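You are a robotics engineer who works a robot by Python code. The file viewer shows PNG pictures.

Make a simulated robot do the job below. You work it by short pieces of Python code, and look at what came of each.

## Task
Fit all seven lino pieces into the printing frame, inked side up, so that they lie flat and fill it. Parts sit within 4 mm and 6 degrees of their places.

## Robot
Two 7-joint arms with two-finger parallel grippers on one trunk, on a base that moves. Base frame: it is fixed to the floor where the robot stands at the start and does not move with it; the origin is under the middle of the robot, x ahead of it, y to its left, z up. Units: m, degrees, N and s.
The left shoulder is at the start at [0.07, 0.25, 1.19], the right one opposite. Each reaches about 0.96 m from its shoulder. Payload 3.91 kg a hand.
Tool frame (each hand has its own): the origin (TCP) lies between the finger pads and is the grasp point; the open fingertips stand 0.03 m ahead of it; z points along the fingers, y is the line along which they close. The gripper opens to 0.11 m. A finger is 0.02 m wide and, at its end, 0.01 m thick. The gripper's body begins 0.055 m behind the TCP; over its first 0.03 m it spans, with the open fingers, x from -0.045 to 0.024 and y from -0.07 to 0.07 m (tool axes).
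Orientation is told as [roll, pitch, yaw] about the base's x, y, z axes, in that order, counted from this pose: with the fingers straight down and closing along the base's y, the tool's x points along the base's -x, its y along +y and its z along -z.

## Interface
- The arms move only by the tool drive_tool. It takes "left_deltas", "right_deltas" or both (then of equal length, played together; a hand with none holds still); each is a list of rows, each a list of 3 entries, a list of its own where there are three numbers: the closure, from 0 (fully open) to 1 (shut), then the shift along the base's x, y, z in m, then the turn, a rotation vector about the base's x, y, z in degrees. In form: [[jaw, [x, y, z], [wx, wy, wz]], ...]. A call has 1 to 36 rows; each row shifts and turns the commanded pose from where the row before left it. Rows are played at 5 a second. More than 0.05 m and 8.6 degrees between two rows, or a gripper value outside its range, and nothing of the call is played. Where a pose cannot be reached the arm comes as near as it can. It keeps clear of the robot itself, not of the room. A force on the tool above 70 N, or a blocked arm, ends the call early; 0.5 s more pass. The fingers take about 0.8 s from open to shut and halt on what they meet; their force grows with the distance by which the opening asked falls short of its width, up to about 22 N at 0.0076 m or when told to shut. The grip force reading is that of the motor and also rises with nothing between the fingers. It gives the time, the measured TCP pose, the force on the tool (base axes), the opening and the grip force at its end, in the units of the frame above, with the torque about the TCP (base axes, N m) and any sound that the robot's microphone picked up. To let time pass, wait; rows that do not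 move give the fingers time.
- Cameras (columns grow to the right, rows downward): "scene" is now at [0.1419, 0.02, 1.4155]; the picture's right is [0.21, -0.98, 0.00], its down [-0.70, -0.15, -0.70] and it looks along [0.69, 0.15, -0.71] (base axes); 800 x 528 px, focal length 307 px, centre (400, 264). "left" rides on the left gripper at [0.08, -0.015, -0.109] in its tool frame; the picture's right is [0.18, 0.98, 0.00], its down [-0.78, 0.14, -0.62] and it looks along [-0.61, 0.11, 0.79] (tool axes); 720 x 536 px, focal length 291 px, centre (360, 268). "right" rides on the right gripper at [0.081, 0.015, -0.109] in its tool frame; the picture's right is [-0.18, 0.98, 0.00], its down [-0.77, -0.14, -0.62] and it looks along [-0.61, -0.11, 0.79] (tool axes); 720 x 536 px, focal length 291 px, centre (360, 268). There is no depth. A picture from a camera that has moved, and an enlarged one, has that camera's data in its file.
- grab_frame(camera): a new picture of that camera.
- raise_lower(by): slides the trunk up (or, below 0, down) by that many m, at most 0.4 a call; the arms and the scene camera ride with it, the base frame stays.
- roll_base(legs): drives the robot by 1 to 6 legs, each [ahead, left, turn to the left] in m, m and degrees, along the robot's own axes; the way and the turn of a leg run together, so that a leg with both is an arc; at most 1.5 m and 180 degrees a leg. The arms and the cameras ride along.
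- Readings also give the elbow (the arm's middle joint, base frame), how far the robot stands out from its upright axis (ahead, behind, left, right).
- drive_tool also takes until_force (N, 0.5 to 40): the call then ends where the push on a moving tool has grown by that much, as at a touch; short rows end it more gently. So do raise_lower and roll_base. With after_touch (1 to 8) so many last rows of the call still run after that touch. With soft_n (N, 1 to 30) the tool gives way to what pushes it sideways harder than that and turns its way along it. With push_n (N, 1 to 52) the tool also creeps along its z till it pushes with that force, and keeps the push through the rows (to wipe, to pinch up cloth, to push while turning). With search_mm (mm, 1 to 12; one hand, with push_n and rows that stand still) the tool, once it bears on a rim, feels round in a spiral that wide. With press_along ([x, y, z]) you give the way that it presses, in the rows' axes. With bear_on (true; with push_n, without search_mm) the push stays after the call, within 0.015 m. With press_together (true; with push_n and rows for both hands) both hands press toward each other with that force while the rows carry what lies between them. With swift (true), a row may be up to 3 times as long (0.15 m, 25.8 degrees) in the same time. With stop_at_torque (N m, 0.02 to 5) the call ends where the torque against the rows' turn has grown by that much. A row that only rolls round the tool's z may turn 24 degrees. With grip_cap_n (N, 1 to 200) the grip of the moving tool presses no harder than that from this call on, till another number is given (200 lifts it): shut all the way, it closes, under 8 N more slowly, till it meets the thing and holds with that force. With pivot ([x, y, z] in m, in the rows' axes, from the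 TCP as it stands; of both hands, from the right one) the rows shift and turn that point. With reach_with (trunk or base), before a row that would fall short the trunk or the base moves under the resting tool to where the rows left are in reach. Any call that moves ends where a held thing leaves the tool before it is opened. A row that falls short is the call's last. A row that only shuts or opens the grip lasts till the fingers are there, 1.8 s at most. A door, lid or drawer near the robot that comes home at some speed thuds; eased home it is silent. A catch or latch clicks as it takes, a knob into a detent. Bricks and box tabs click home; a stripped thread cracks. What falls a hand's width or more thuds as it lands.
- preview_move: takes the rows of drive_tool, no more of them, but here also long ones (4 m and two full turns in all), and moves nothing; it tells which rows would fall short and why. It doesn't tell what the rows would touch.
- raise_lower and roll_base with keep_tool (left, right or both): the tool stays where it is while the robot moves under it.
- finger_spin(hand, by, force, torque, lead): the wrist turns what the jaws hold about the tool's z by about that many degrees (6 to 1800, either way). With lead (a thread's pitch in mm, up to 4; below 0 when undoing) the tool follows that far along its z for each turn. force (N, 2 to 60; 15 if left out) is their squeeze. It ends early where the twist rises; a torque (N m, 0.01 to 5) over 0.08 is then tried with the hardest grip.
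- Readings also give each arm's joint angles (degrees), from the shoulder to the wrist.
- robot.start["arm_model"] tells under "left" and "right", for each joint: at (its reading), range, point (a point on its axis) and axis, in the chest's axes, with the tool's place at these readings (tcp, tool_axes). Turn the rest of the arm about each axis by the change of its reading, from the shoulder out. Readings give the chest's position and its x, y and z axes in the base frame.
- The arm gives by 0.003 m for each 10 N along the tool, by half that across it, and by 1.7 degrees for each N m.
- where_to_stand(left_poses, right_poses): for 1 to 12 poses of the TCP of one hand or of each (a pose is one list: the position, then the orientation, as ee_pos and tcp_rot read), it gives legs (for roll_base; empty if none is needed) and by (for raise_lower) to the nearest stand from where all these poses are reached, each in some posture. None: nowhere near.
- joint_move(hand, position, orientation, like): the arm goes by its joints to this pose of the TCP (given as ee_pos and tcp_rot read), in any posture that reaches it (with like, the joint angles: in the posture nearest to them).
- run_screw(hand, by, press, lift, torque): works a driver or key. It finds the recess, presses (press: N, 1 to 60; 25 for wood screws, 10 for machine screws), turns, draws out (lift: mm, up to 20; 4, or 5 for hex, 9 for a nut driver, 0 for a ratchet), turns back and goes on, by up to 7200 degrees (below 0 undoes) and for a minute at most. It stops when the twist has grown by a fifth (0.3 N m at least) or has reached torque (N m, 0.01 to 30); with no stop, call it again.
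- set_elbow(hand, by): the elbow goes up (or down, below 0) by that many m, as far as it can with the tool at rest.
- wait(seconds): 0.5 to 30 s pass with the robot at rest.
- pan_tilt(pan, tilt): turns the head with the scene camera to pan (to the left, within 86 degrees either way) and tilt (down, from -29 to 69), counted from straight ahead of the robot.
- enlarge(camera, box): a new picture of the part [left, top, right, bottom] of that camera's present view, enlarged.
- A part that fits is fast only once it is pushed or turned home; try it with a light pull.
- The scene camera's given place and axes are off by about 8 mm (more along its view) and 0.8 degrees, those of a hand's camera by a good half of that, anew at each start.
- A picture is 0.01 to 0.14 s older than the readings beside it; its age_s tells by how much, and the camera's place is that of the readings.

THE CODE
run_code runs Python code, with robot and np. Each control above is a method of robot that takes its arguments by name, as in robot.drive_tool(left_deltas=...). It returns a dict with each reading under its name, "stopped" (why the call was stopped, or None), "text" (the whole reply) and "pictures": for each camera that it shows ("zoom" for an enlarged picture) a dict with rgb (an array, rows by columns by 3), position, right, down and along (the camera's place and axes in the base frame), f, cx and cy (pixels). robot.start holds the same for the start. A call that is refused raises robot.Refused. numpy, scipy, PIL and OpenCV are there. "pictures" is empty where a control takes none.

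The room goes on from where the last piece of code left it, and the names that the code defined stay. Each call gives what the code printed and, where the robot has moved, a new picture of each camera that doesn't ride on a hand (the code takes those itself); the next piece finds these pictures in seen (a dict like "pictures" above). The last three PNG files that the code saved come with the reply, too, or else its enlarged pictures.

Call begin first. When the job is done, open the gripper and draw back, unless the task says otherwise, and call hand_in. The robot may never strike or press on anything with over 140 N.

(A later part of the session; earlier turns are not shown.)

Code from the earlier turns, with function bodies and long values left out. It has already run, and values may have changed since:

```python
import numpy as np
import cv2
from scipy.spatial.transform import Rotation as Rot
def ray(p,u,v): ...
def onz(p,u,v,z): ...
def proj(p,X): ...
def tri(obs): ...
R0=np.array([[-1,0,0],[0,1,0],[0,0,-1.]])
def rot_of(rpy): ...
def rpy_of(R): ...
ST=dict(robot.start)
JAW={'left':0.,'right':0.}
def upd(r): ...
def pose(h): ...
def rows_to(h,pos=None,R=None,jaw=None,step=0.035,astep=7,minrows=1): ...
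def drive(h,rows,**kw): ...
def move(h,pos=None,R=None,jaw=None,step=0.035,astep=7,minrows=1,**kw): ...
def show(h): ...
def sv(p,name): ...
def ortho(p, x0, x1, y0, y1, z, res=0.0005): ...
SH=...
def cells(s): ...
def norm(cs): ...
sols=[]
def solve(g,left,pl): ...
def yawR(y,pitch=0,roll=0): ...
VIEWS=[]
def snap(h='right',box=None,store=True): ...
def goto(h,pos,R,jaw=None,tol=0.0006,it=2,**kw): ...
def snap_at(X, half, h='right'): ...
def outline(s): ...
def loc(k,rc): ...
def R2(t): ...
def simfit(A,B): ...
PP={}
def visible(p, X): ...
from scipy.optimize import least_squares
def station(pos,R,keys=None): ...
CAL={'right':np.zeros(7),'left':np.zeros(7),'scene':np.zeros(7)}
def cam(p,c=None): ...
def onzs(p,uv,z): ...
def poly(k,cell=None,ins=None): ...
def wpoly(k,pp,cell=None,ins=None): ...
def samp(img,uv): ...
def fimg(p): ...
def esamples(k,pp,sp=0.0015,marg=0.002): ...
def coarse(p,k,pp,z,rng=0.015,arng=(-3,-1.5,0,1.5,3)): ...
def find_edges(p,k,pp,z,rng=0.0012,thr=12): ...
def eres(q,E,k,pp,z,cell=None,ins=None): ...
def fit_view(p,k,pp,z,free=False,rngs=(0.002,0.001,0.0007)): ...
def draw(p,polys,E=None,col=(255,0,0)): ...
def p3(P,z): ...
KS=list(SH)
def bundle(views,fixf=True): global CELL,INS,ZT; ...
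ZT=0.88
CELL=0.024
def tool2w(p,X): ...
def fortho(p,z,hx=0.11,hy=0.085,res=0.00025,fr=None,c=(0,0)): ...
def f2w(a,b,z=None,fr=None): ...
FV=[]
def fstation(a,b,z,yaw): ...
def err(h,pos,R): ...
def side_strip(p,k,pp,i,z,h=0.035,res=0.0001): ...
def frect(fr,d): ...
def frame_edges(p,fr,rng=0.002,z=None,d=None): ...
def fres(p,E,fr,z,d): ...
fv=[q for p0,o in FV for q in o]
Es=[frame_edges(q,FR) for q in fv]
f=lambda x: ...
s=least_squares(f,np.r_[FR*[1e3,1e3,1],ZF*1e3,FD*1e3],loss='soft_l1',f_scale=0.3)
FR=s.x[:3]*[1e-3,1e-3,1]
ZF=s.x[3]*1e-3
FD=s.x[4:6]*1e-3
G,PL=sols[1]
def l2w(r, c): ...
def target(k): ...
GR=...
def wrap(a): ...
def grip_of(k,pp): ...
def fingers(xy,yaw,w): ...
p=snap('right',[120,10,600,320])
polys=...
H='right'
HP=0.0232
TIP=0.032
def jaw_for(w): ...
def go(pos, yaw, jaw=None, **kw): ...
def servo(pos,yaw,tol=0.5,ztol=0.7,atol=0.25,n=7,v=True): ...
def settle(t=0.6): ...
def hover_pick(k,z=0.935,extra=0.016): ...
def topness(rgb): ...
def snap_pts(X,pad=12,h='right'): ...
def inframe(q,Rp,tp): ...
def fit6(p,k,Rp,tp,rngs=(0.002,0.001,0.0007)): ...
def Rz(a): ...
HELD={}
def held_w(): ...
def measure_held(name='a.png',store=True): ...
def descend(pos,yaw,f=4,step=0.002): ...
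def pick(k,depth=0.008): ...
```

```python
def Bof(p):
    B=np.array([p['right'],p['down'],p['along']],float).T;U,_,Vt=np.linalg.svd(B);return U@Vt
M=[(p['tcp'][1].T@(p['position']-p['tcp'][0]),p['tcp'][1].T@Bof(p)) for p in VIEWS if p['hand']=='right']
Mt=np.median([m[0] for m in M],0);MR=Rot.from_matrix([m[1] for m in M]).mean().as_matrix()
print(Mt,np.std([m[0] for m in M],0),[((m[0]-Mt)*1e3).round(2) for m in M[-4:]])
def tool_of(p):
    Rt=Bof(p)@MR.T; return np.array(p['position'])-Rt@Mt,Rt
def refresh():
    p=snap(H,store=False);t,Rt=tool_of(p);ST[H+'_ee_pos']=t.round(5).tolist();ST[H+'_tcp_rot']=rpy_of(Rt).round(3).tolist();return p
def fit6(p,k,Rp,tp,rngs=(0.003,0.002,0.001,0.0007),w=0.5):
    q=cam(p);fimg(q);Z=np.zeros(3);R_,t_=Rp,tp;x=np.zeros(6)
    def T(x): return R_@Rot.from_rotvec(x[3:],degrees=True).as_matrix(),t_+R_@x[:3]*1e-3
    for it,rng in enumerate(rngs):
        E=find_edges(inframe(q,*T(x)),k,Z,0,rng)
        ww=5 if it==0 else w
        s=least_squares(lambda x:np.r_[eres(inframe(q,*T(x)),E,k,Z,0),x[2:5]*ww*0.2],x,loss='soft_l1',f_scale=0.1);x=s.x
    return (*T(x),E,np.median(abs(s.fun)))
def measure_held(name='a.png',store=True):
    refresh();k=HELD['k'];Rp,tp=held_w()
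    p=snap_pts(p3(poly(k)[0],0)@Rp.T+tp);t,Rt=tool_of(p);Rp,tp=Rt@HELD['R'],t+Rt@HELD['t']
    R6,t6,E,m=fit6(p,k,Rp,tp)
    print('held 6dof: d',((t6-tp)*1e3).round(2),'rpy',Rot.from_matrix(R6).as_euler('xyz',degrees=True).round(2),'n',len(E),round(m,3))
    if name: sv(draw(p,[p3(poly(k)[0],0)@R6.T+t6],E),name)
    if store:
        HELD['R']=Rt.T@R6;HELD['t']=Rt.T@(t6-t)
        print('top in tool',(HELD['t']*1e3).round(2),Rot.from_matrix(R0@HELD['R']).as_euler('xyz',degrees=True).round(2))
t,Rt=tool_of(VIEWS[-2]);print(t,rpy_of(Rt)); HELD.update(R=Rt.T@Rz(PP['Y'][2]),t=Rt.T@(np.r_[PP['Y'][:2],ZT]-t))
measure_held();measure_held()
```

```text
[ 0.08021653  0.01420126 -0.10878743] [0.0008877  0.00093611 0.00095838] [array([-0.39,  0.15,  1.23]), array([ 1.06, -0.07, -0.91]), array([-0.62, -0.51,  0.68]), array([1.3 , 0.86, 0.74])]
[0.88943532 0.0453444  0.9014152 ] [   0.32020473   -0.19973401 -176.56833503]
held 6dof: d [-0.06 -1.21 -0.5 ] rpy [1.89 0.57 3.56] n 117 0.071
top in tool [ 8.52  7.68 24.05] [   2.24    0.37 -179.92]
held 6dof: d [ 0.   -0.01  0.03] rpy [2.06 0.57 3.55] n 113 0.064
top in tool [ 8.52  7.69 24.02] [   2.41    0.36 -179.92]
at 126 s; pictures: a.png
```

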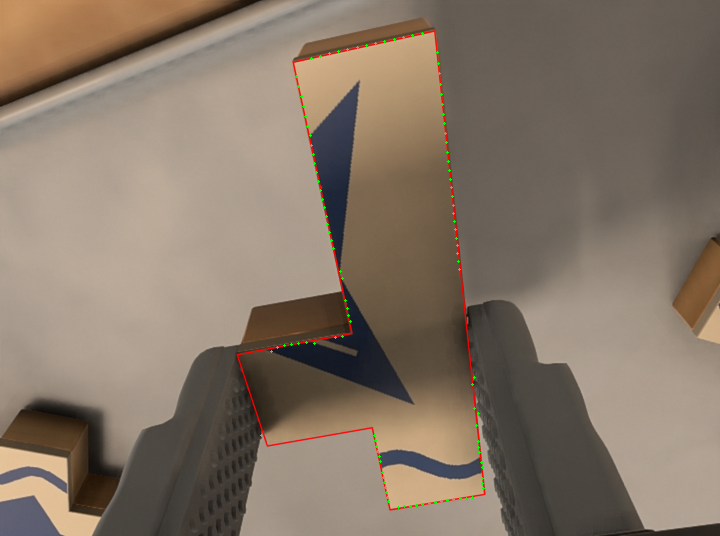

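```python
for p in [v for v in VIEWS if v.get('key') and v['id'] in (41,44,60,29,38)]:
    R6,t6,E,m=fit6(p,p['key'],Rz(p['pp'][2]),np.r_[p['pp'][:2],ZT]);print(p['key'],(t6[2]-ZT)*1e3,Rot.from_matrix(R6).as_euler('xyz',degrees=True).round(2))
for j in (-5,-7,-6,-4):
    p=VIEWS[j]; t,Rt=tool_of(p)
    if t[2]<0.94:
        R6,t6,E,m=fit6(p,'Y',Rz(PP['Y'][2]),np.r_[PP['Y'][:2],ZT]);print('Y',t,(t6[2]-ZT)*1e3,Rot.from_matrix(R6).as_euler('xyz',degrees=True).round(2))
go([0.80,0.2,0.98],-120);go(np.r_[l2w(3,5),0.96],-76.5);settle();refresh()
T0,Rr=pose(H);T=T0.copy();print(T0)
for d in [[0,0,-.005]]*3+[[.001,0,0]]*2+[[0,.001,0]]*2+[[-.001,-.001,0]]*2+[[0,0,0.015]]:
    T=T+d;drive(H,[[1.0,d,[0,0,0]]]);a=err(H,T,Rr);refresh();b=err(H,T,Rr);settle();refresh();print(d,a[:3],b[:3],err(H,T,Rr))
```

```text
L 0.44283596198047004 [ -0.09  -0.08 -22.82]
F -1.5673447402008156 [ -0.08  -0.13 -20.54]
W -0.8203781674479549 [-0.85 -0.32 18.28]
T -0.11477121252656541 [0.61 0.73 8.29]
W -0.13227326430054198 [-0.04  0.63 18.17]
Y [0.88811312 0.0451218  0.93545611] 0.5211911433103955 [ 0.22 -0.23  3.5 ]
Y [0.70345534 0.34584079 0.88579265] 6.185718604001522e-08 [ 0.   -0.    4.24]
Y [0.88943532 0.0453444  0.9014152 ] -0.24098099726610478 [1.52 0.26 3.41]
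[0.74268 0.34143 0.95691]
[0, 0, -0.005] [ 0.02 -2.13  2.39] [-0.07 -0.65  1.54] [ 1.52 -1.42  1.08  0.15  0.07 -0.04]
[0, 0, -0.005] [ 0.22 -0.63  2.79] [ 0.79 -0.95  1.81] [ 0.72 -0.93  2.   -0.01  0.07 -0.11]
[0, 0, -0.005] [-0.38 -0.63  1.89] [ 1.06 -1.4   2.02] [ 0.93 -1.37  2.2  -0.08  0.14 -0.07]
[0.001, 0, 0] [ 0.92 -0.23  1.99] [ 1.52 -1.34  0.41] [ 1.38 -1.22  0.41 -0.01  0.06 -0.01]
[0.001, 0, 0] [0.72 0.57 1.89] [ 0.92 -0.78  1.39] [ 0.86 -0.79  1.3   0.06  0.07 -0.01]
[0, 0.001, 0] [0.02 0.07 2.49] [ 1.65 -1.28  2.15] [ 1.66 -1.27  2.14 -0.03  0.08  0.  ]
[0, 0.001, 0] [-0.18  1.27  1.59] [2.05 0.23 1.57] [1.97 0.33 1.56 0.02 0.07 0.01]
[-0.001, -0.001, 0] [ 0.02 -0.23  2.69] [ 1.94 -0.85  1.63] [ 1.97 -0.88  1.35 -0.04  0.06 -0.01]
[-0.001, -0.001, 0] [-0.08 -0.53  1.69] [0.33 0.12 0.92] [ 0.49  0.02  1.12  0.12  0.11 -0.01]
[0, 0, 0.015] [ 0.22 -0.53  2.09] [ 0.73 -1.83  1.67] [ 0.91 -1.77  1.73 -0.03  0.17  0.02]
at 143 s; pictures: scene
```

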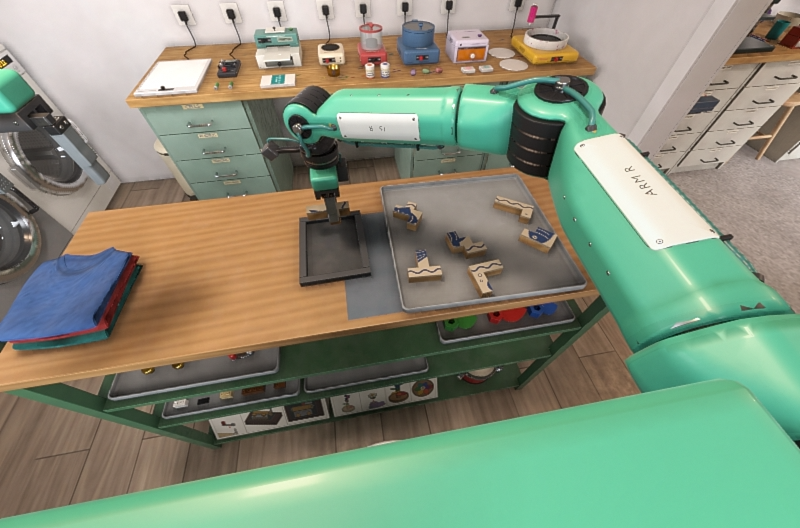

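```python
ZFL=0.8552; ZP=ZFL+HP      # frame floor, top of a seated piece
PLACED={}
def occl_mask(p,held=True):
    q=cam(p);t,Rt=tool_of(p);m=np.zeros(p['rgb'].shape[:2],np.uint8)
    def hull(X):
        uv=np.clip(proj(q,X),-3000,3000).astype(np.int32);cv2.fillConvexPoly(m,cv2.convexHull(uv),1)
    w=ST[H+'_width']/2
    for s in(1,-1):
        hull(np.array([[x,s*y,z] for x in(-0.012,0.012) for y in(w-0.001,w+0.011) for z in(0.031,0.0)])@Rt.T+t)
        hull(np.array([[x,s*y,z] for x in(-0.014,0.014) for y in(w-0.001,w+0.019) for z in(0.006,-0.055)])@Rt.T+t)
    uf=np.array([[-200,372],[900,231],[900,900],[-200,900.]]);cv2.fillConvexPoly(m,((uf-[360,268])*p['f']/291.4+[p['cx'],p['cy']]).astype(np.int32),1)
    if held and HELD.get('k'):
        k=HELD['k'];Rp,tp=Rt@HELD['R'],t+Rt@HELD['t']
        for rc in cells(SH[k]):
            c=loc(k,np.array(rc)+0.5)*CELL
            hull(np.array([[c[0]+a,c[1]+b,z] for a in(-.0125,.0125) for b in(-.0125,.0125) for z in(0.0005,-HP)])@Rp.T+tp)
    return cv2.dilate(m,np.ones((7,7),np.uint8))
def piece_mask(p,ks,T=None):
    q=cam(p);m=np.zeros(p['rgb'].shape[:2],np.uint8)
    for k in ks:
        pp=PLACED[k]
        for rc in cells(SH[k]):
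            c=loc(k,np.array(rc)+0.5)*CELL
            X=np.array([[c[0]+a,c[1]+b,z] for a in(-.014,.014) for b in(-.014,.014) for z in(0.001,-HP+0.012)])@Rz(pp[2]).T+np.r_[pp[:2],ZP]
            cv2.fillConvexPoly(m,cv2.convexHull(np.clip(proj(q,X),-3000,3000).astype(np.int32)),1)
    return m
def unmasked(E,m): 
    if len(E)==0: return E
    return E[m[np.round(E[:,1]).astype(int),np.round(E[:,0]).astype(int)]==0]
def shifted(p,x,c):
    # picture with its pose moved by x=(dx,dy,dz mm, dyaw deg about c)
    q=dict(p);R=Rz(x[3]);q.update(position=R@(np.array(p['position'])-c)+c+np.array(x[:3])*1e-3,right=R@p['right'],down=R@p['down'],along=R@p['along']);return q
def localize(free=(),name='a.png',v=True,boxes=([30,0,390,268],[330,0,690,268],[180,70,540,338])):
    base=snap(H,store=False);ps=[snap(H,b,store=False) for b in boxes]
    for p in ps: fimg(p)
    t,Rt=tool_of(base);tr=np.array(ST[H+'_ee_pos']);c=t.copy()
    ms=[occl_mask(p) for p in ps];pm=[piece_mask(p,PLACED) for p in ps]
    ks=list(PLACED);x=np.zeros(4+3*len(ks))
    sig=np.concatenate([[0.7,0.7,0.6,0.12]]+[[3,3,3] if k in free else [0.3,0.3,0.3] for k in ks])
    pk=lambda x,i: PLACED[ks[i]]+x[4+3*i:7+3*i]*[1e-3,1e-3,1]
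    for rng in (0.0025,0.0012,0.0007):
        qs=[shifted(p,x,c) for p in ps]
        FE=[unmasked(frame_edges(q,FR,rng),m|m2) for q,m,m2 in zip(qs,ms,pm)]
        PE=[[unmasked(find_edges(q,k,pk(x,i),ZP,min(rng,0.0025 if k in free else 0.0012)),m) for i,k in enumerate(ks)] for q,m in zip(qs,ms)]
        def f(x):
            out=[]
            for p,fe,pe in zip(ps,FE,PE):
                q=shifted(p,x,c)
                if len(fe): out.append(fres(q,fe,FR,ZF,FD))
                qc=cam(q)
                for i,E in enumerate(pe):
                    if len(E): out.append(eres(qc,E,ks[i],pk(x,i),ZP))
            r=np.concatenate(out) if out else np.zeros(0)
            r=np.sign(r)*np.sqrt(np.log1p((r/0.15)**2))*0.15   # Cauchy
            return np.r_[r/0.5,x/sig]
        s=least_squares(f,x);x=s.x
    t2=t+x[:3]*1e-3;R2_=Rz(x[3])@Rt
    ST[H+'_ee_pos']=t2.tolist();ST[H+'_tcp_rot']=rpy_of(R2_).tolist()
    cnt=np.bincount(np.concatenate([fe[:,2] for fe in FE]).astype(int),minlength=4)
    if v: print('loc',x[:4].round(2),'frame pts',cnt,'pieces',{k:(sum(len(pe[i]) for pe in PE),x[4+3*i:7+3*i].round(2).tolist()) for i,k in enumerate(ks)},'med',round(np.median(abs(s.fun))*0.5,3))
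    est={k:pk(x,i) for i,k in enumerate(ks)}
    for k in free: PLACED[k]=est[k]
    if name:
        ims=[]
        for p,fe,pe in zip(ps,FE,PE):
            q=shifted(p,x,c);polys=[p3(frect(FR,FD)[0],ZF),p3(frect(FR,FD-0.032)[0],ZFL)]+[p3(wpoly(k,est[k])[0],ZP) for k in ks]
            def dens(P): return np.concatenate([np.linspace(P[i],P[(i+1)%len(P)],8) for i in range(len(P))])
            polys=[dens(P) for P in polys]
            ims.append(draw(q,polys,np.vstack([fe]+pe)))
        sv(np.vstack([np.hstack(ims[:2]),np.hstack([ims[2],base['rgb']])]),name)
    return est
def rel(k,pp):
    # offset from the nominal place: (right, down) in the layout, mm, and degrees
    t=target(k);d=R2(-FR[2])@(np.array(pp[:2])-t[:2])*1e3;return np.array([d[0],-d[1],wrap(pp[2]-t[2])]).round(2)
def held_state():
    Rp,tp=held_w();e=Rot.from_matrix(Rp).as_euler('xyz',degrees=True)
    print('held',HELD['k'],'off(right,down,deg)',rel(HELD['k'],np.r_[tp[:2],e[2]]),'bottom above floor %.1f'%((tp[2]-ZP)*1e3),'tilt',e[:2].round(2),'F',ST[H+'_ft_force'])
def tool_for(right,down,h,da=0):
    k=HELD['k'];t=target(k);xy=t[:2]+R2(FR[2])@np.array([right,-down])*1e-3
    Rt=Rz(t[2]+da)@HELD['R'].T;return np.r_[xy,ZP+h*1e-3]-Rt@HELD['t'],Rt
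def put(right,down,h,da=0,f=None,step=0.004):
    t,Rt=tool_for(right,down,h,da);kw={} if f is None else {'until_force':f}
    r=move(H,t,Rt,step=step,astep=2,**kw)
    st=r['stopped'];settle(0.5)
    return st
refresh();put(-4,-4,30,step=0.01);localize();held_state()
```

```text
loc [-0.15 -1.38 -0.86  0.09] frame pts [ 51  62   7 102] pieces {} med 0.029
held Y off(right,down,deg) [-3.96 -5.76  0.3 ] bottom above floor 29.0 tilt [ 0.18 -0.2 ] F [-0.5, -0.1, 0.7]
at 145 s; pictures: scene, a.png
```

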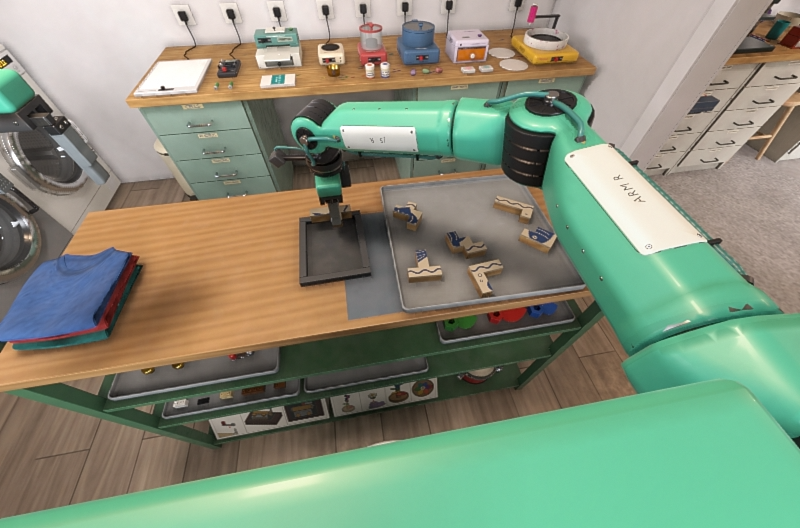

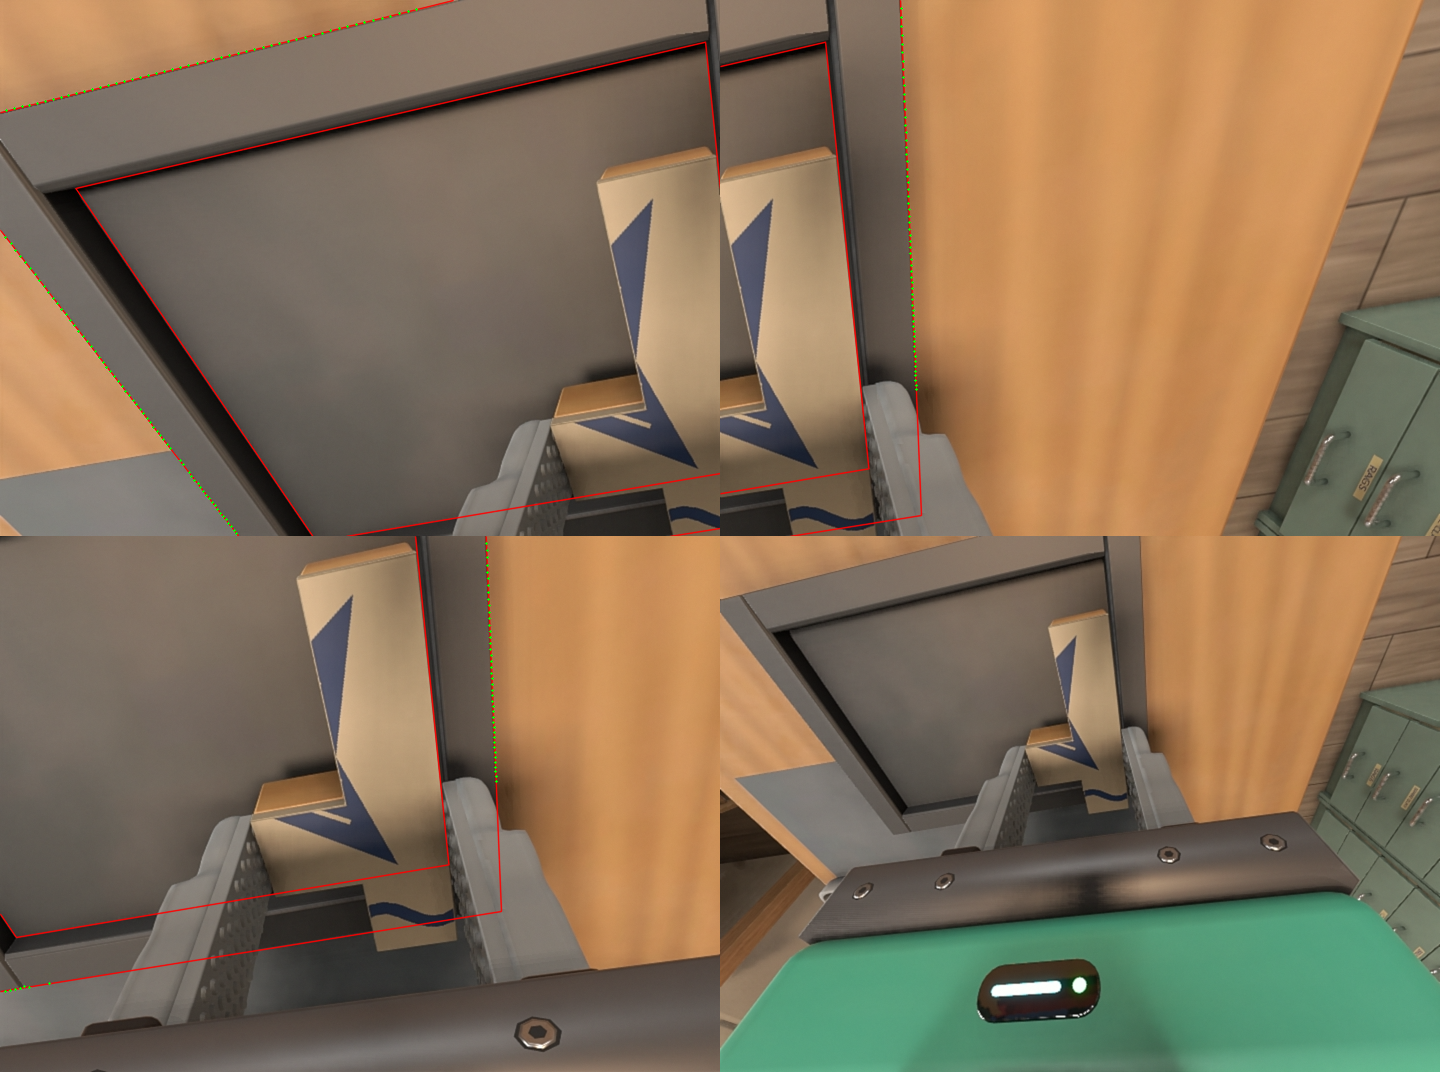

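```python
def put(right,down,h,da=0,f=None,step=0.004,name=None,v=False,free=()):
    t,Rt=tool_for(right,down,h,da);kw={} if f is None else {'until_force':f}
    r=move(H,t,Rt,step=step,astep=2,**kw)
    st=r['stopped'];settle(0.5);localize(name=name,v=v,free=free);held_state()
    return st
put(-3,-3,20,v=True)
put(-3,-3,15,v=True)
st=put(-3,-3,3,f=3,step=0.002,v=True,name='a.png')
measure_held('b.png',store=False)
```

```text
loc [-0.59  0.18 -1.91  0.02] frame pts [33 50  7 99] pieces {} med 0.029
held Y off(right,down,deg) [-2.52 -2.48 -0.15] bottom above floor 19.6 tilt [-0.14  0.01] F [-1.2, -0.6, -0.2]
loc [-1.14  0.47 -1.16  0.06] frame pts [33 45  5 98] pieces {} med 0.035
held Y off(right,down,deg) [-3.28 -3.08 -0.22] bottom above floor 15.0 tilt [-0.19  0.  ] F [0.0, 0.3, 0.4]
loc [-0.95  0.28 -1.77  0.04] frame pts [26 34  0 90] pieces {} med 0.032
held Y off(right,down,deg) [-2.9  -3.91  0.11] bottom above floor 3.9 tilt [ 0.21 -0.04] F [-0.7, 0.8, -0.7]
held 6dof: d [0.01 0.07 0.4 ] rpy [ -1.21  -0.46 103.44] n 147 0.084
at 150 s; pictures: scene, a.png, b.png
```

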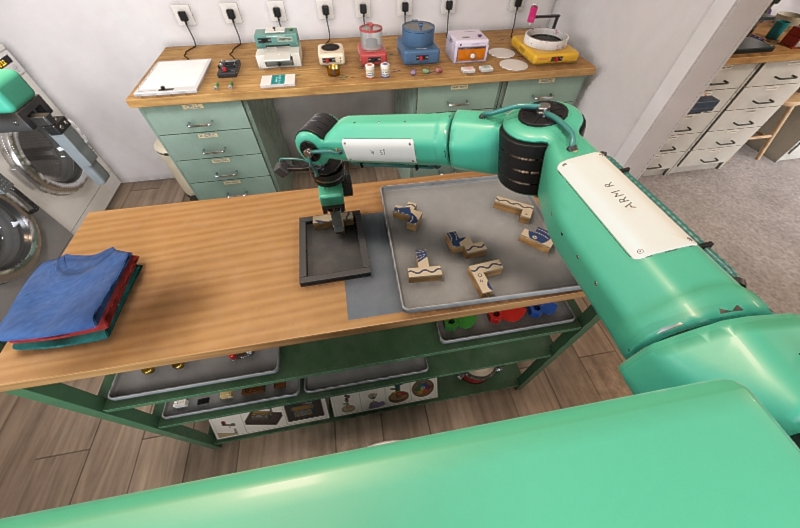

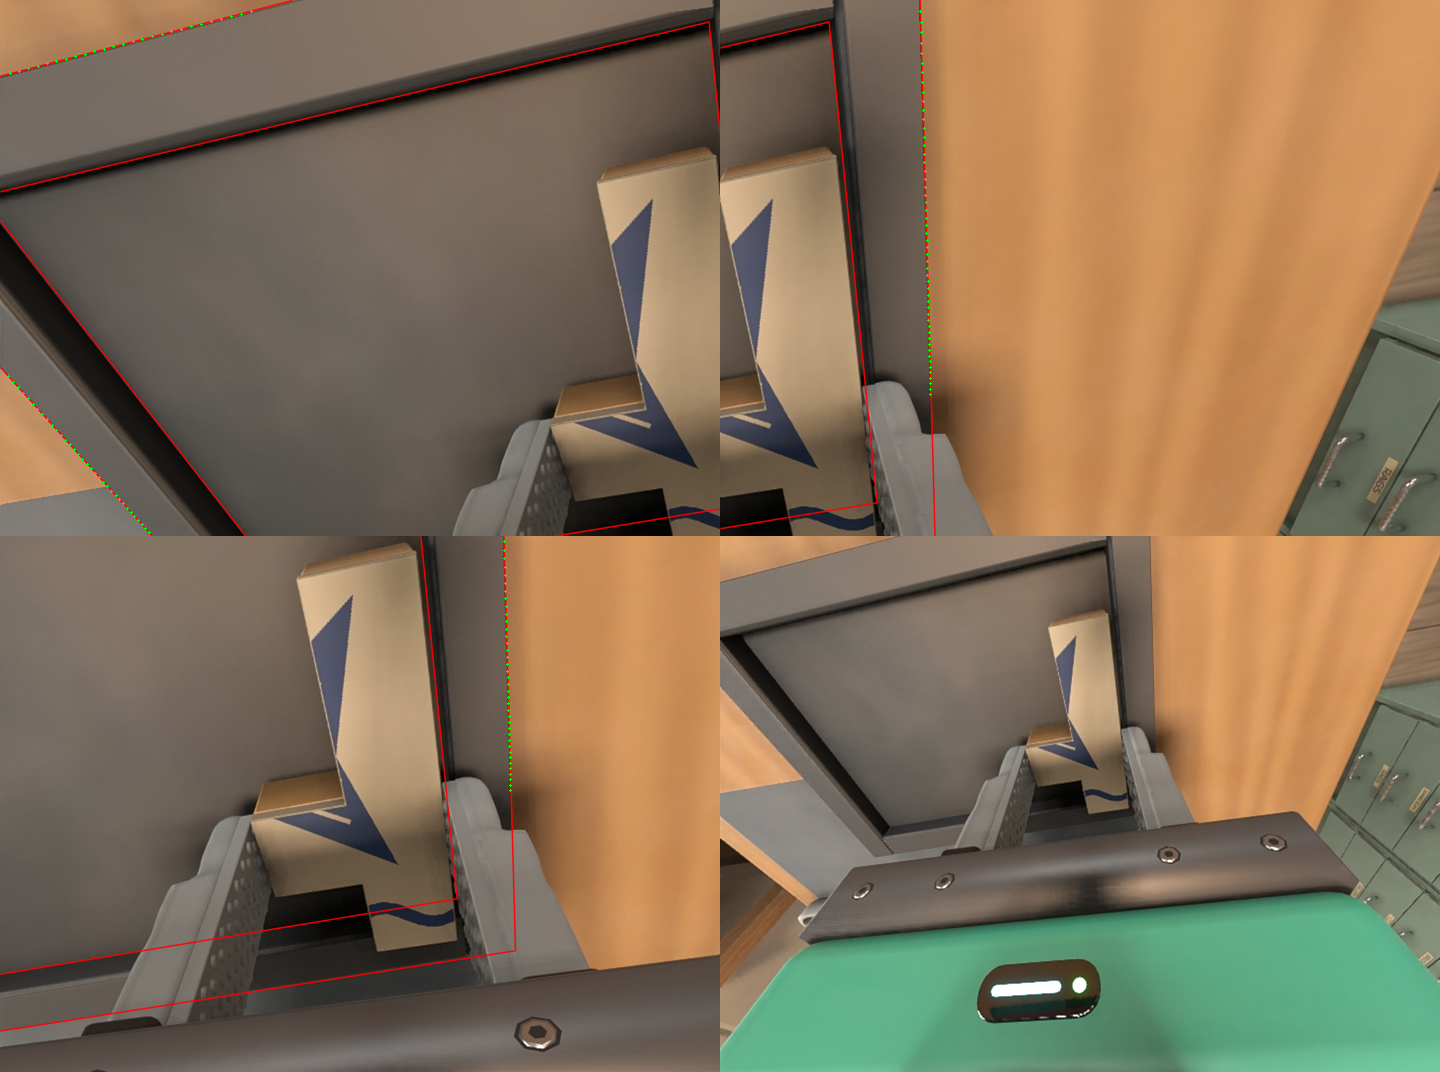

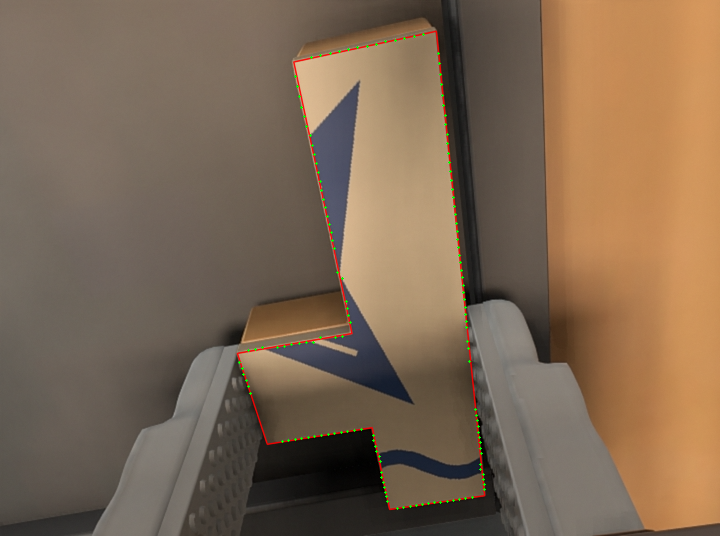

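```python
measure_held(None); localize(name=None,v=False); held_state()
put(-0.5,-0.5,3,step=0.001,f=4)
put(0.5,0.5,2,step=0.001,f=4)
put(0.5,0.5,-2.5,step=0.001,f=2.5,name='a.png')
show(H)
```

```text
held 6dof: d [0.01 0.06 0.36] rpy [ -1.13  -0.42 103.41] n 138 0.078
top in tool [ 8.58  7.73 23.66] [ 1.070e+00 -1.000e-02  1.799e+02]
held Y off(right,down,deg) [-2.88 -3.97 -0.05] bottom above floor 4.2 tilt [-1.13 -0.42] F [-0.7, 0.8, -0.7]
held Y off(right,down,deg) [-0.    0.31 -0.03] bottom above floor 2.4 tilt [0.19 0.09] F [0.8, -0.3, -1.1]
held Y off(right,down,deg) [-0.05  0.26 -0.03] bottom above floor 2.3 tilt [0.19 0.09] F [0.1, 1.0, 0.6]
STOPPED stopped in row 4 (right hand): the force on the tool changed by as much as was asked; the commanded pose now lies on the row's line, as far along as the tool got
held Y off(right,down,deg) [ 0.22 -0.5   0.01] bottom above floor -0.3 tilt [ 0.15 -0.02] F [-0.4, 0.8, 0.2]
right pos [0.7672729737716426, 0.3384341766221753, 0.9015907208188113] rot [0.9237471266537847, 0.005503936353228388, -76.38366034907679] F [-0.4, 0.8, 0.2] w 0.0469 gf 21.5 q [88.1, 4.8, -102.1, 62.8, -86.9, 77.6, -33.7] t 154.6
at 155 s; pictures: scene, a.png
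```

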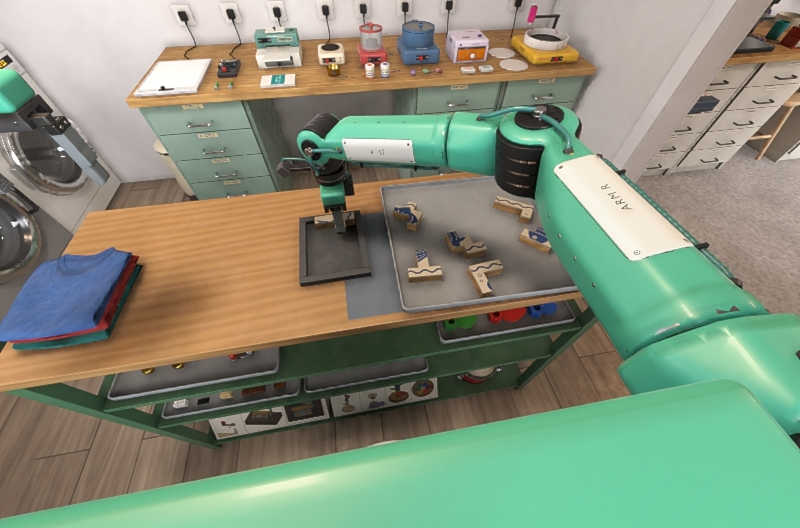

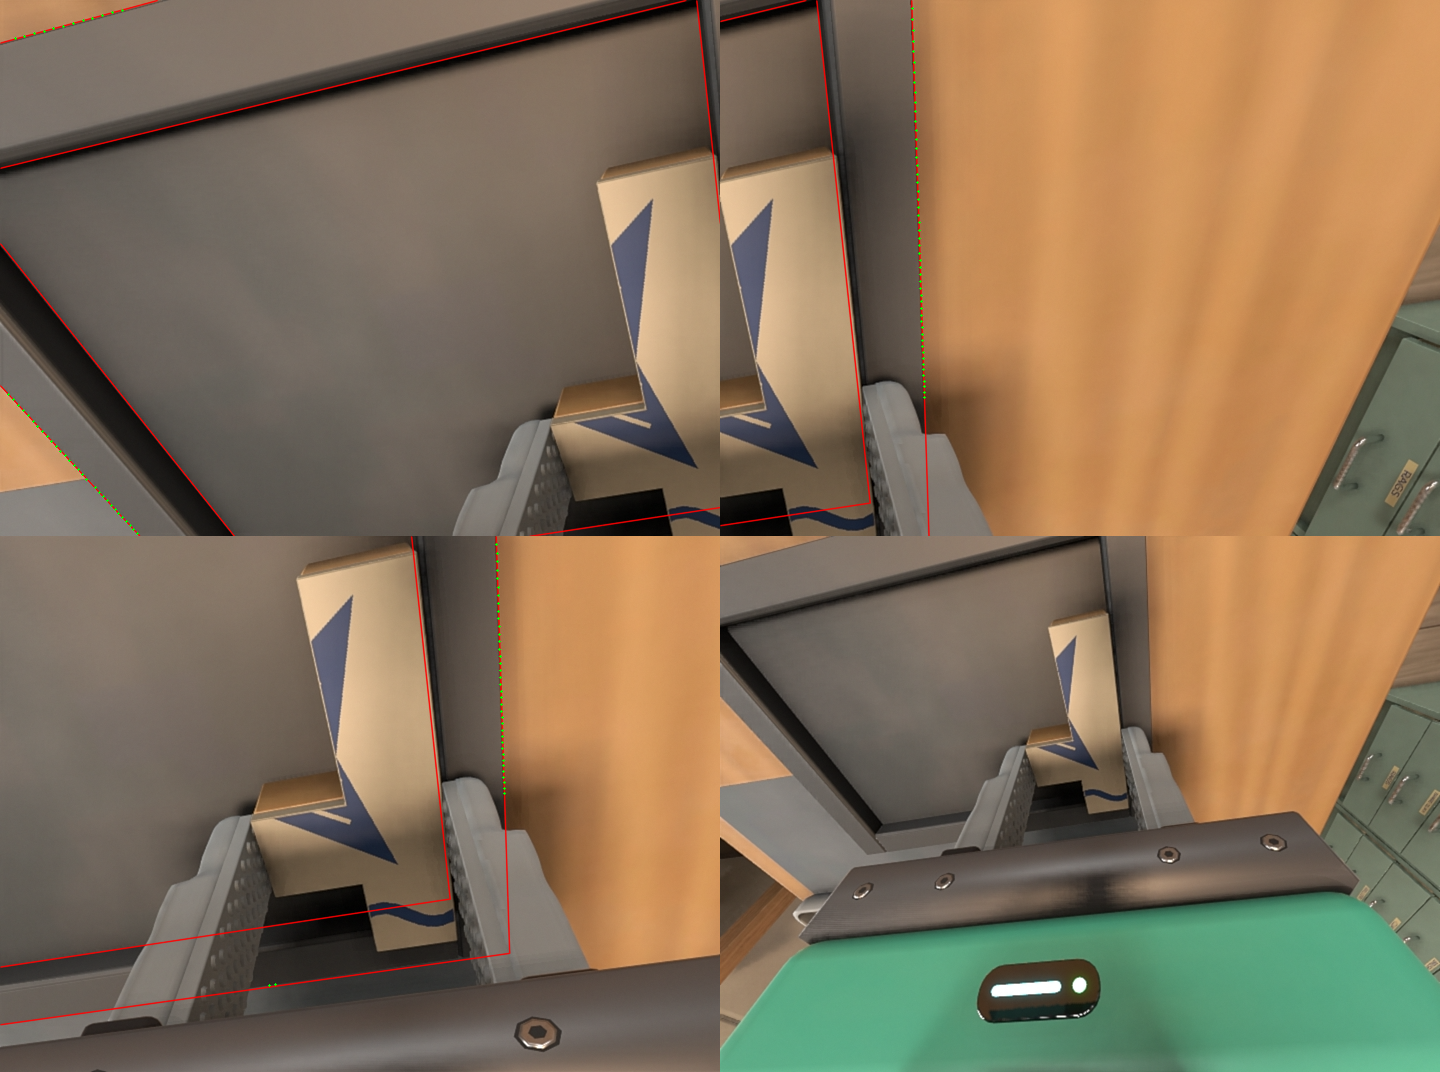

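```python
put(0.6,0.7,0.2,step=0.001,f=3)
def release(extra=0.008,up=0.03):
    k=HELD['k'];Rp,tp=held_w();e=Rot.from_matrix(Rp).as_euler('xyz',degrees=True)
    w=GR[k][3]*CELL-0.001;z=[0,0,0]
    drive(H,[[jaw_for(w-0.003),z,z]]*2+[[jaw_for(w+0.002),z,z]]*2+[[jaw_for(w+extra),z,z]]*3); print('open',ST[H+'_width'],ST[H+'_ft_force'],[l for l in ST['text'].split('\n') if 'sound' in l or 'heard' in l])
    PLACED[k]=np.r_[tp[:2],e[2]];HELD['k']=None
    drive(H,[[JAW[H],[0,0,0.003],z]]*5+[[JAW[H],[0,0,(up-0.015)/3],z]]*3);settle()
def survey(name='a.png',z=0.95,yaw=0,a=0.0,b=0.0):
    go(f2w(a,b,z),FR[2]+yaw,jaw=0);settle()
    localize(free=tuple(PLACED),name=name,v=False)
    for k in PLACED: print(k,rel(k,PLACED[k]))
release();localize(free=('Y',),name=None);print(rel('Y',PLACED['Y']))
survey(a=0.03)
```

```text
held Y off(right,down,deg) [ 0.81  0.87 -0.11] bottom above floor 0.2 tilt [-0.01  0.04] F [-2.8, 1.9, 0.7]
open 0.0548 [-0.4, 0.0, -0.4] []
loc [ 0.28 -0.   -1.92  0.01] frame pts [30 65  7 91] pieces {'Y': (407, [0.04, 0.6, 0.17])} med 0.056
[0.99 0.3  0.06]
Y [0.96 0.49 0.14]
at 164 s; pictures: scene, a.png
```

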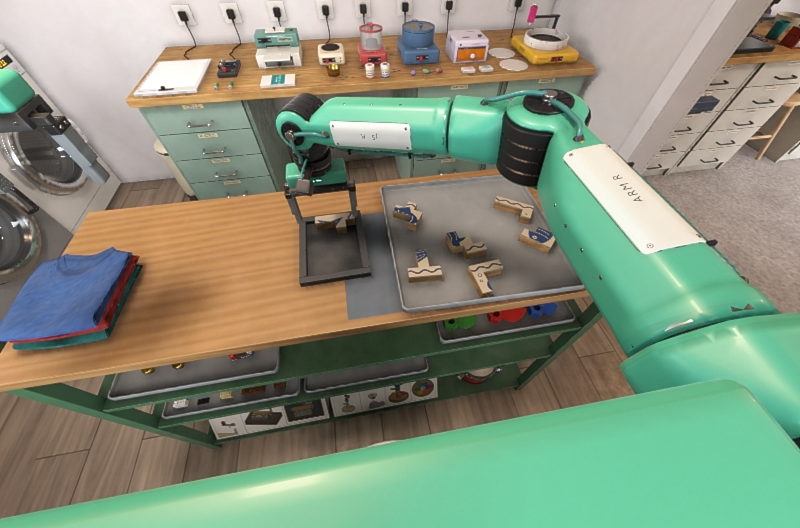

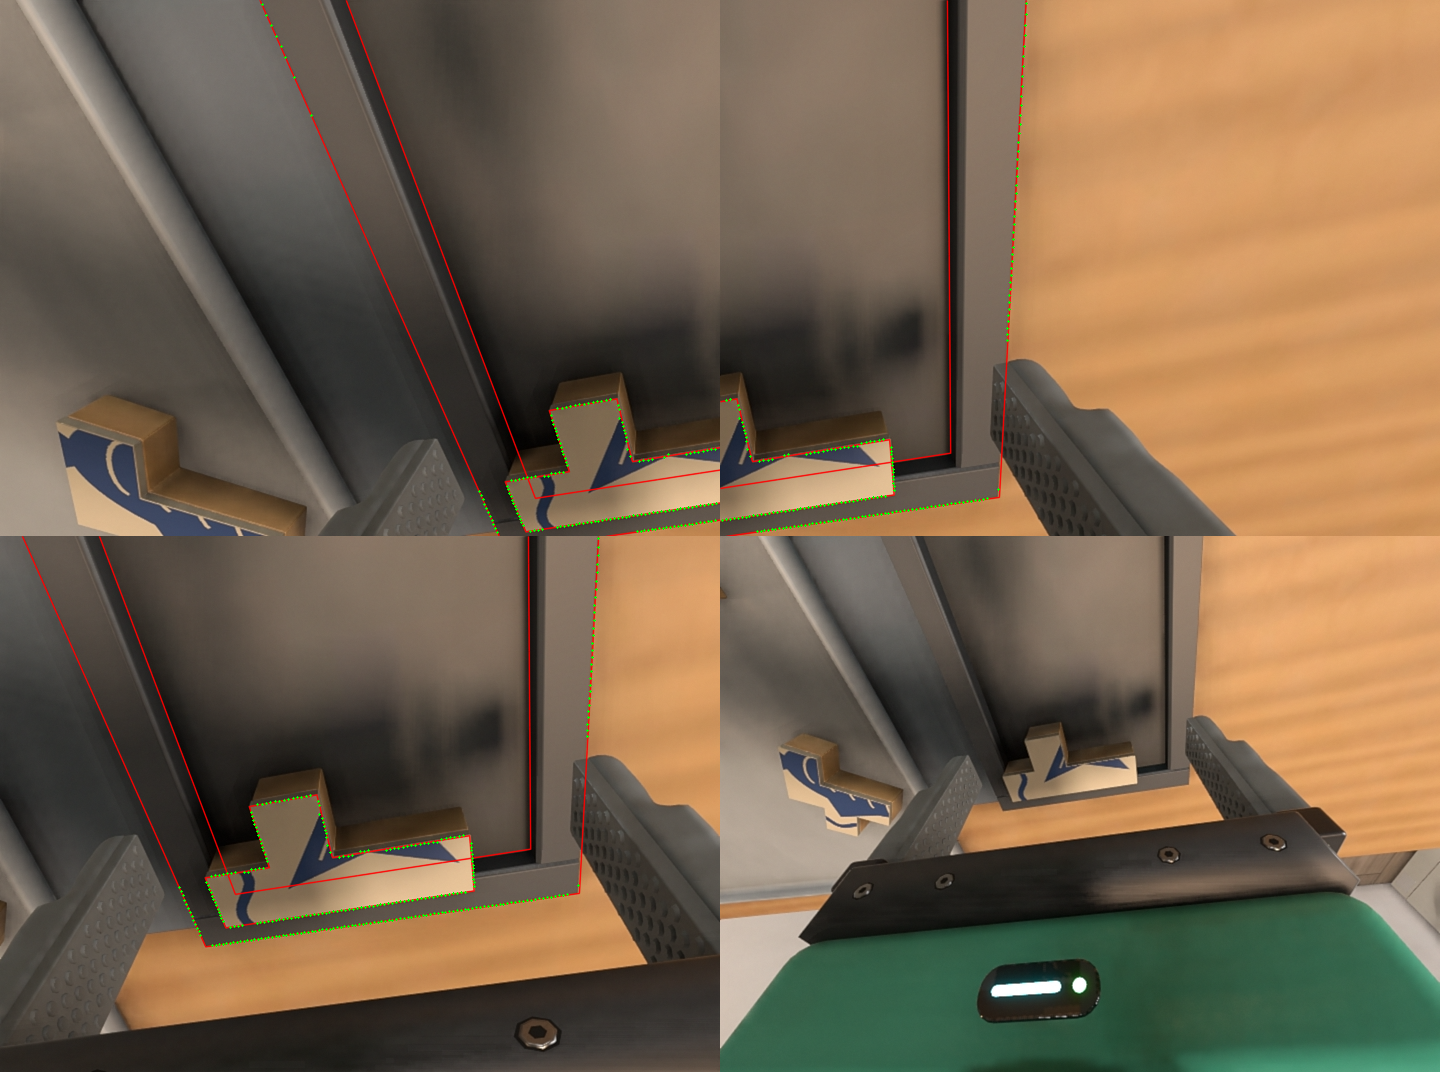

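```python
FOFF=np.array([0,0.0005,0])
def see_piece(k,name=None,extra=None):
    p=snap_pts(p3(wpoly(k,PP[k])[0],ZT),pad=30);t,Rt=tool_of(p)
    ST[H+'_ee_pos']=t.tolist();ST[H+'_tcp_rot']=rpy_of(Rt).tolist()
    m=occl_mask(p,held=False);q=cam(p);x=np.r_[PP[k]*[1e3,1e3,1],0]
    for rng in (0.003,0.0015,0.0007):
        E=unmasked(find_edges(p,k,x[:3]*[1e-3,1e-3,1],ZT+x[3]*1e-3,rng),m)
        s=least_squares(lambda x:np.r_[eres(q,E,k,x[:3]*[1e-3,1e-3,1],ZT+x[3]*1e-3),x[3]*(2 if rng>0.002 else 0.3)],x,loss='soft_l1',f_scale=0.1);x=s.x
    pp=x[:3]*[1e-3,1e-3,1];z=ZT+x[3]*1e-3
    xy,y,w=grip_of(k,pp);g=Rt.T@(np.r_[xy,z]-t)-FOFF
    print(k,'grip point in tool',(g*1e3).round(2),'yaw err %.2f'%wrap(y-rpy_of(Rt)[2]),'dz %.2f'%x[3],len(E),round(np.median(abs(s.fun)),3),'F',ST[H+'_ft_force'])
    if name: sv(draw(p,[p3(wpoly(k,pp)[0],z)]+[p3(f,z) for f in fingers(xy,y,ST[H+'_width'])],E),name)
    return pp,z,g
def to_grip(k,pp,z,depth,**kw):
    xy,y,w=grip_of(k,pp);R=yawR(y)
    r=move(H,np.r_[xy,z+TIP-depth]-R@FOFF,R,**kw);settle(0.5);return r['stopped']
def hover_pick(k,extra=0.014):
    xy,y,w=grip_of(k,PP[k]);p0,_=pose(H)
    if p0[2]<0.965: move(H,np.r_[p0[:2],0.97])
    go(np.r_[xy,0.97],y,jaw_for(w+extra));settle(0.5);refresh()
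    move(H,np.r_[xy,0.93],yawR(y),step=0.015);settle()
    pp,z,g=see_piece(k);to_grip(k,pp,z,-0.005,step=0.005)
    pp,z,g=see_piece(k,'a.png');PP[k]=pp;show(H);return pp,z
def pick(k,depth=0.008):
    pp,z,g=see_piece(k)
    if to_grip(k,pp,z,depth-0.001,step=0.002,until_force=4): show(H);return False
    for i in range(4):
        pp,z,g=see_piece(k)
        if abs(g[1])<0.0005 and abs(g[0])<0.001 and abs(g[2]-(TIP-depth))<0.0006: break
        if i<3: to_grip(k,pp,z,depth,step=0.002)
    t,Rt=pose(H);HELD.update(k=k,R=Rt.T@Rz(pp[2]),t=Rt.T@(np.r_[pp[:2],z]-t));w=grip_of(k,pp)[2];Z=[0,0,0]
    drive(H,[[jaw_for(w+0.006),Z,Z]]*2+[[jaw_for(w+0.002),Z,Z]]*2+[[jaw_for(w-0.002),Z,Z]]*2+[[jaw_for(w-0.006),Z,Z]]*2+[[1.0,Z,Z]]*3)
    print('width',ST[H+'_width'],'grip',ST[H+'_gripper_force'],ST[H+'_ft_force'])
    drive(H,[[1.0,[0,0,0.004],Z]]*3+[[1.0,[0,0,0.012],Z]]*4);settle()
    measure_held('b.png');return True
hover_pick('T',extra=0.012)
```

```text
T grip point in tool [-5.000e-02 -1.000e-02  5.421e+01] yaw err 0.27 dz -1.22 161 0.091 F [0.2, -0.1, 0.2]
T grip point in tool [ 1.08  0.42 35.82] yaw err -0.03 dz -0.37 149 0.077 F [-0.1, -0.7, 0.6]
right pos [0.6248549012988124, 0.13198568646927364, 0.913332626036717] rot [-0.16194579752741756, 0.014659632534694472, 8.55793597054998] F [-0.1, -0.7, 0.6] w 0.0829 gf 0.1 q [89.8, 38.5, -103.2, 113.7, -95.8, 78.0, -100.9] t 170.4
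at 170 s; pictures: scene, a.png
```

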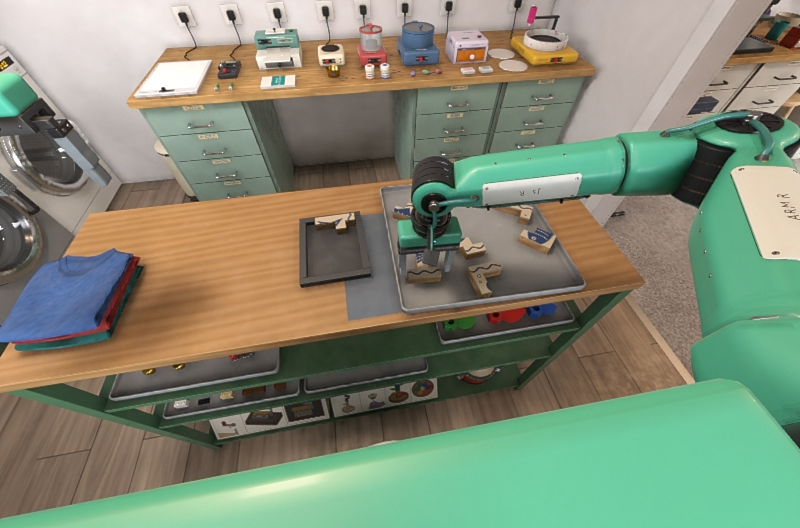

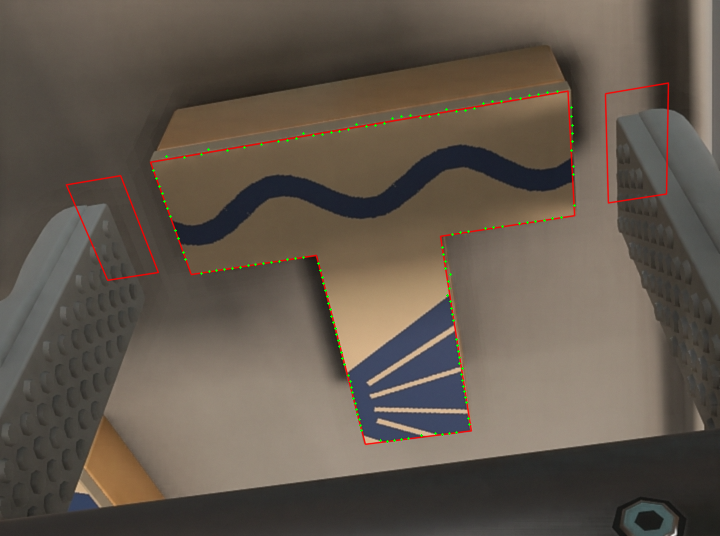

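```python
ok=pick('T')
def carry(right,down,h=40):
    k=HELD['k'];t,Rt=tool_for(right,down,h);y=rpy_of(Rt)[2]
    if y>80: y-=360
    p0,_=pose(H)
    go(np.r_[t[:2],max(p0[2],0.96)],y,step=0.025,astep=6);settle(0.5);refresh()
    put(right,down,h,step=0.01,v=True);measure_held('b.png');localize(v=False,name=None);held_state()
if ok:
    carry(-3,-3)
    put(-3,-3,28,name='a.png',v=True)
```

```text
T grip point in tool [ 0.96  0.38 35.96] yaw err -0.01 dz -0.51 148 0.089 F [-0.1, -0.7, 0.6]
T grip point in tool [ 1.56 -0.74 25.64] yaw err -0.13 dz -1.00 120 0.044 F [0.2, 0.1, -0.5]
T grip point in tool [-0.1  -0.63 23.63] yaw err -0.09 dz -0.23 115 0.039 F [-0.1, 0.7, 0.0]
T grip point in tool [-0.33  0.57 23.86] yaw err -0.10 dz -0.21 118 0.054 F [0.3, -0.2, 0.5]
T grip point in tool [ 0.64 -0.07 24.05] yaw err -0.10 dz -0.89 119 0.055 F [0.2, 0.4, -0.5]
width 0.0704 grip 21.8 [0.0, 0.9, 1.6]
held 6dof: d [ 3.5   0.55 -1.43] rpy [-1.04  0.48  7.78] n 96 0.025
top in tool [-17.29   0.46  25.49] [-1.02  0.65 -0.33]
loc [ 0.05  0.19 -0.9   0.06] frame pts [ 0 54  0 34] pieces {'Y': (62, [-0.12, -0.06, -0.09])} med 0.031
held T off(right,down,deg) [-3.29 -2.63  0.1 ] bottom above floor 38.2 tilt [-0.12 -0.09] F [-0.6, 0.3, 0.1]
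held 6dof: d [-0.1   2.24  4.05] rpy [ -0.59 -15.41 -76.49] n 109 0.06
top in tool [-15.15   0.95  21.42] [ -1.51 -14.67  -0.13]
held T off(right,down,deg) [-2.87 -4.84  0.06] bottom above floor 42.3 tilt [ -0.59 -15.41] F [-0.6, 0.3, 0.1]
loc [-0.39 -0.09 -0.81  0.  ] frame pts [ 0 27  0 20] pieces {'Y': (29, [-0.0, -0.0, -0.0])} med 0.023
held T off(right,down,deg) [-3.1  -1.6  -0.31] bottom above floor 27.4 tilt [ 0.12 -0.07] F [-0.7, -0.5, 0.6]
at 189 s; pictures: scene, b.png, a.png
```

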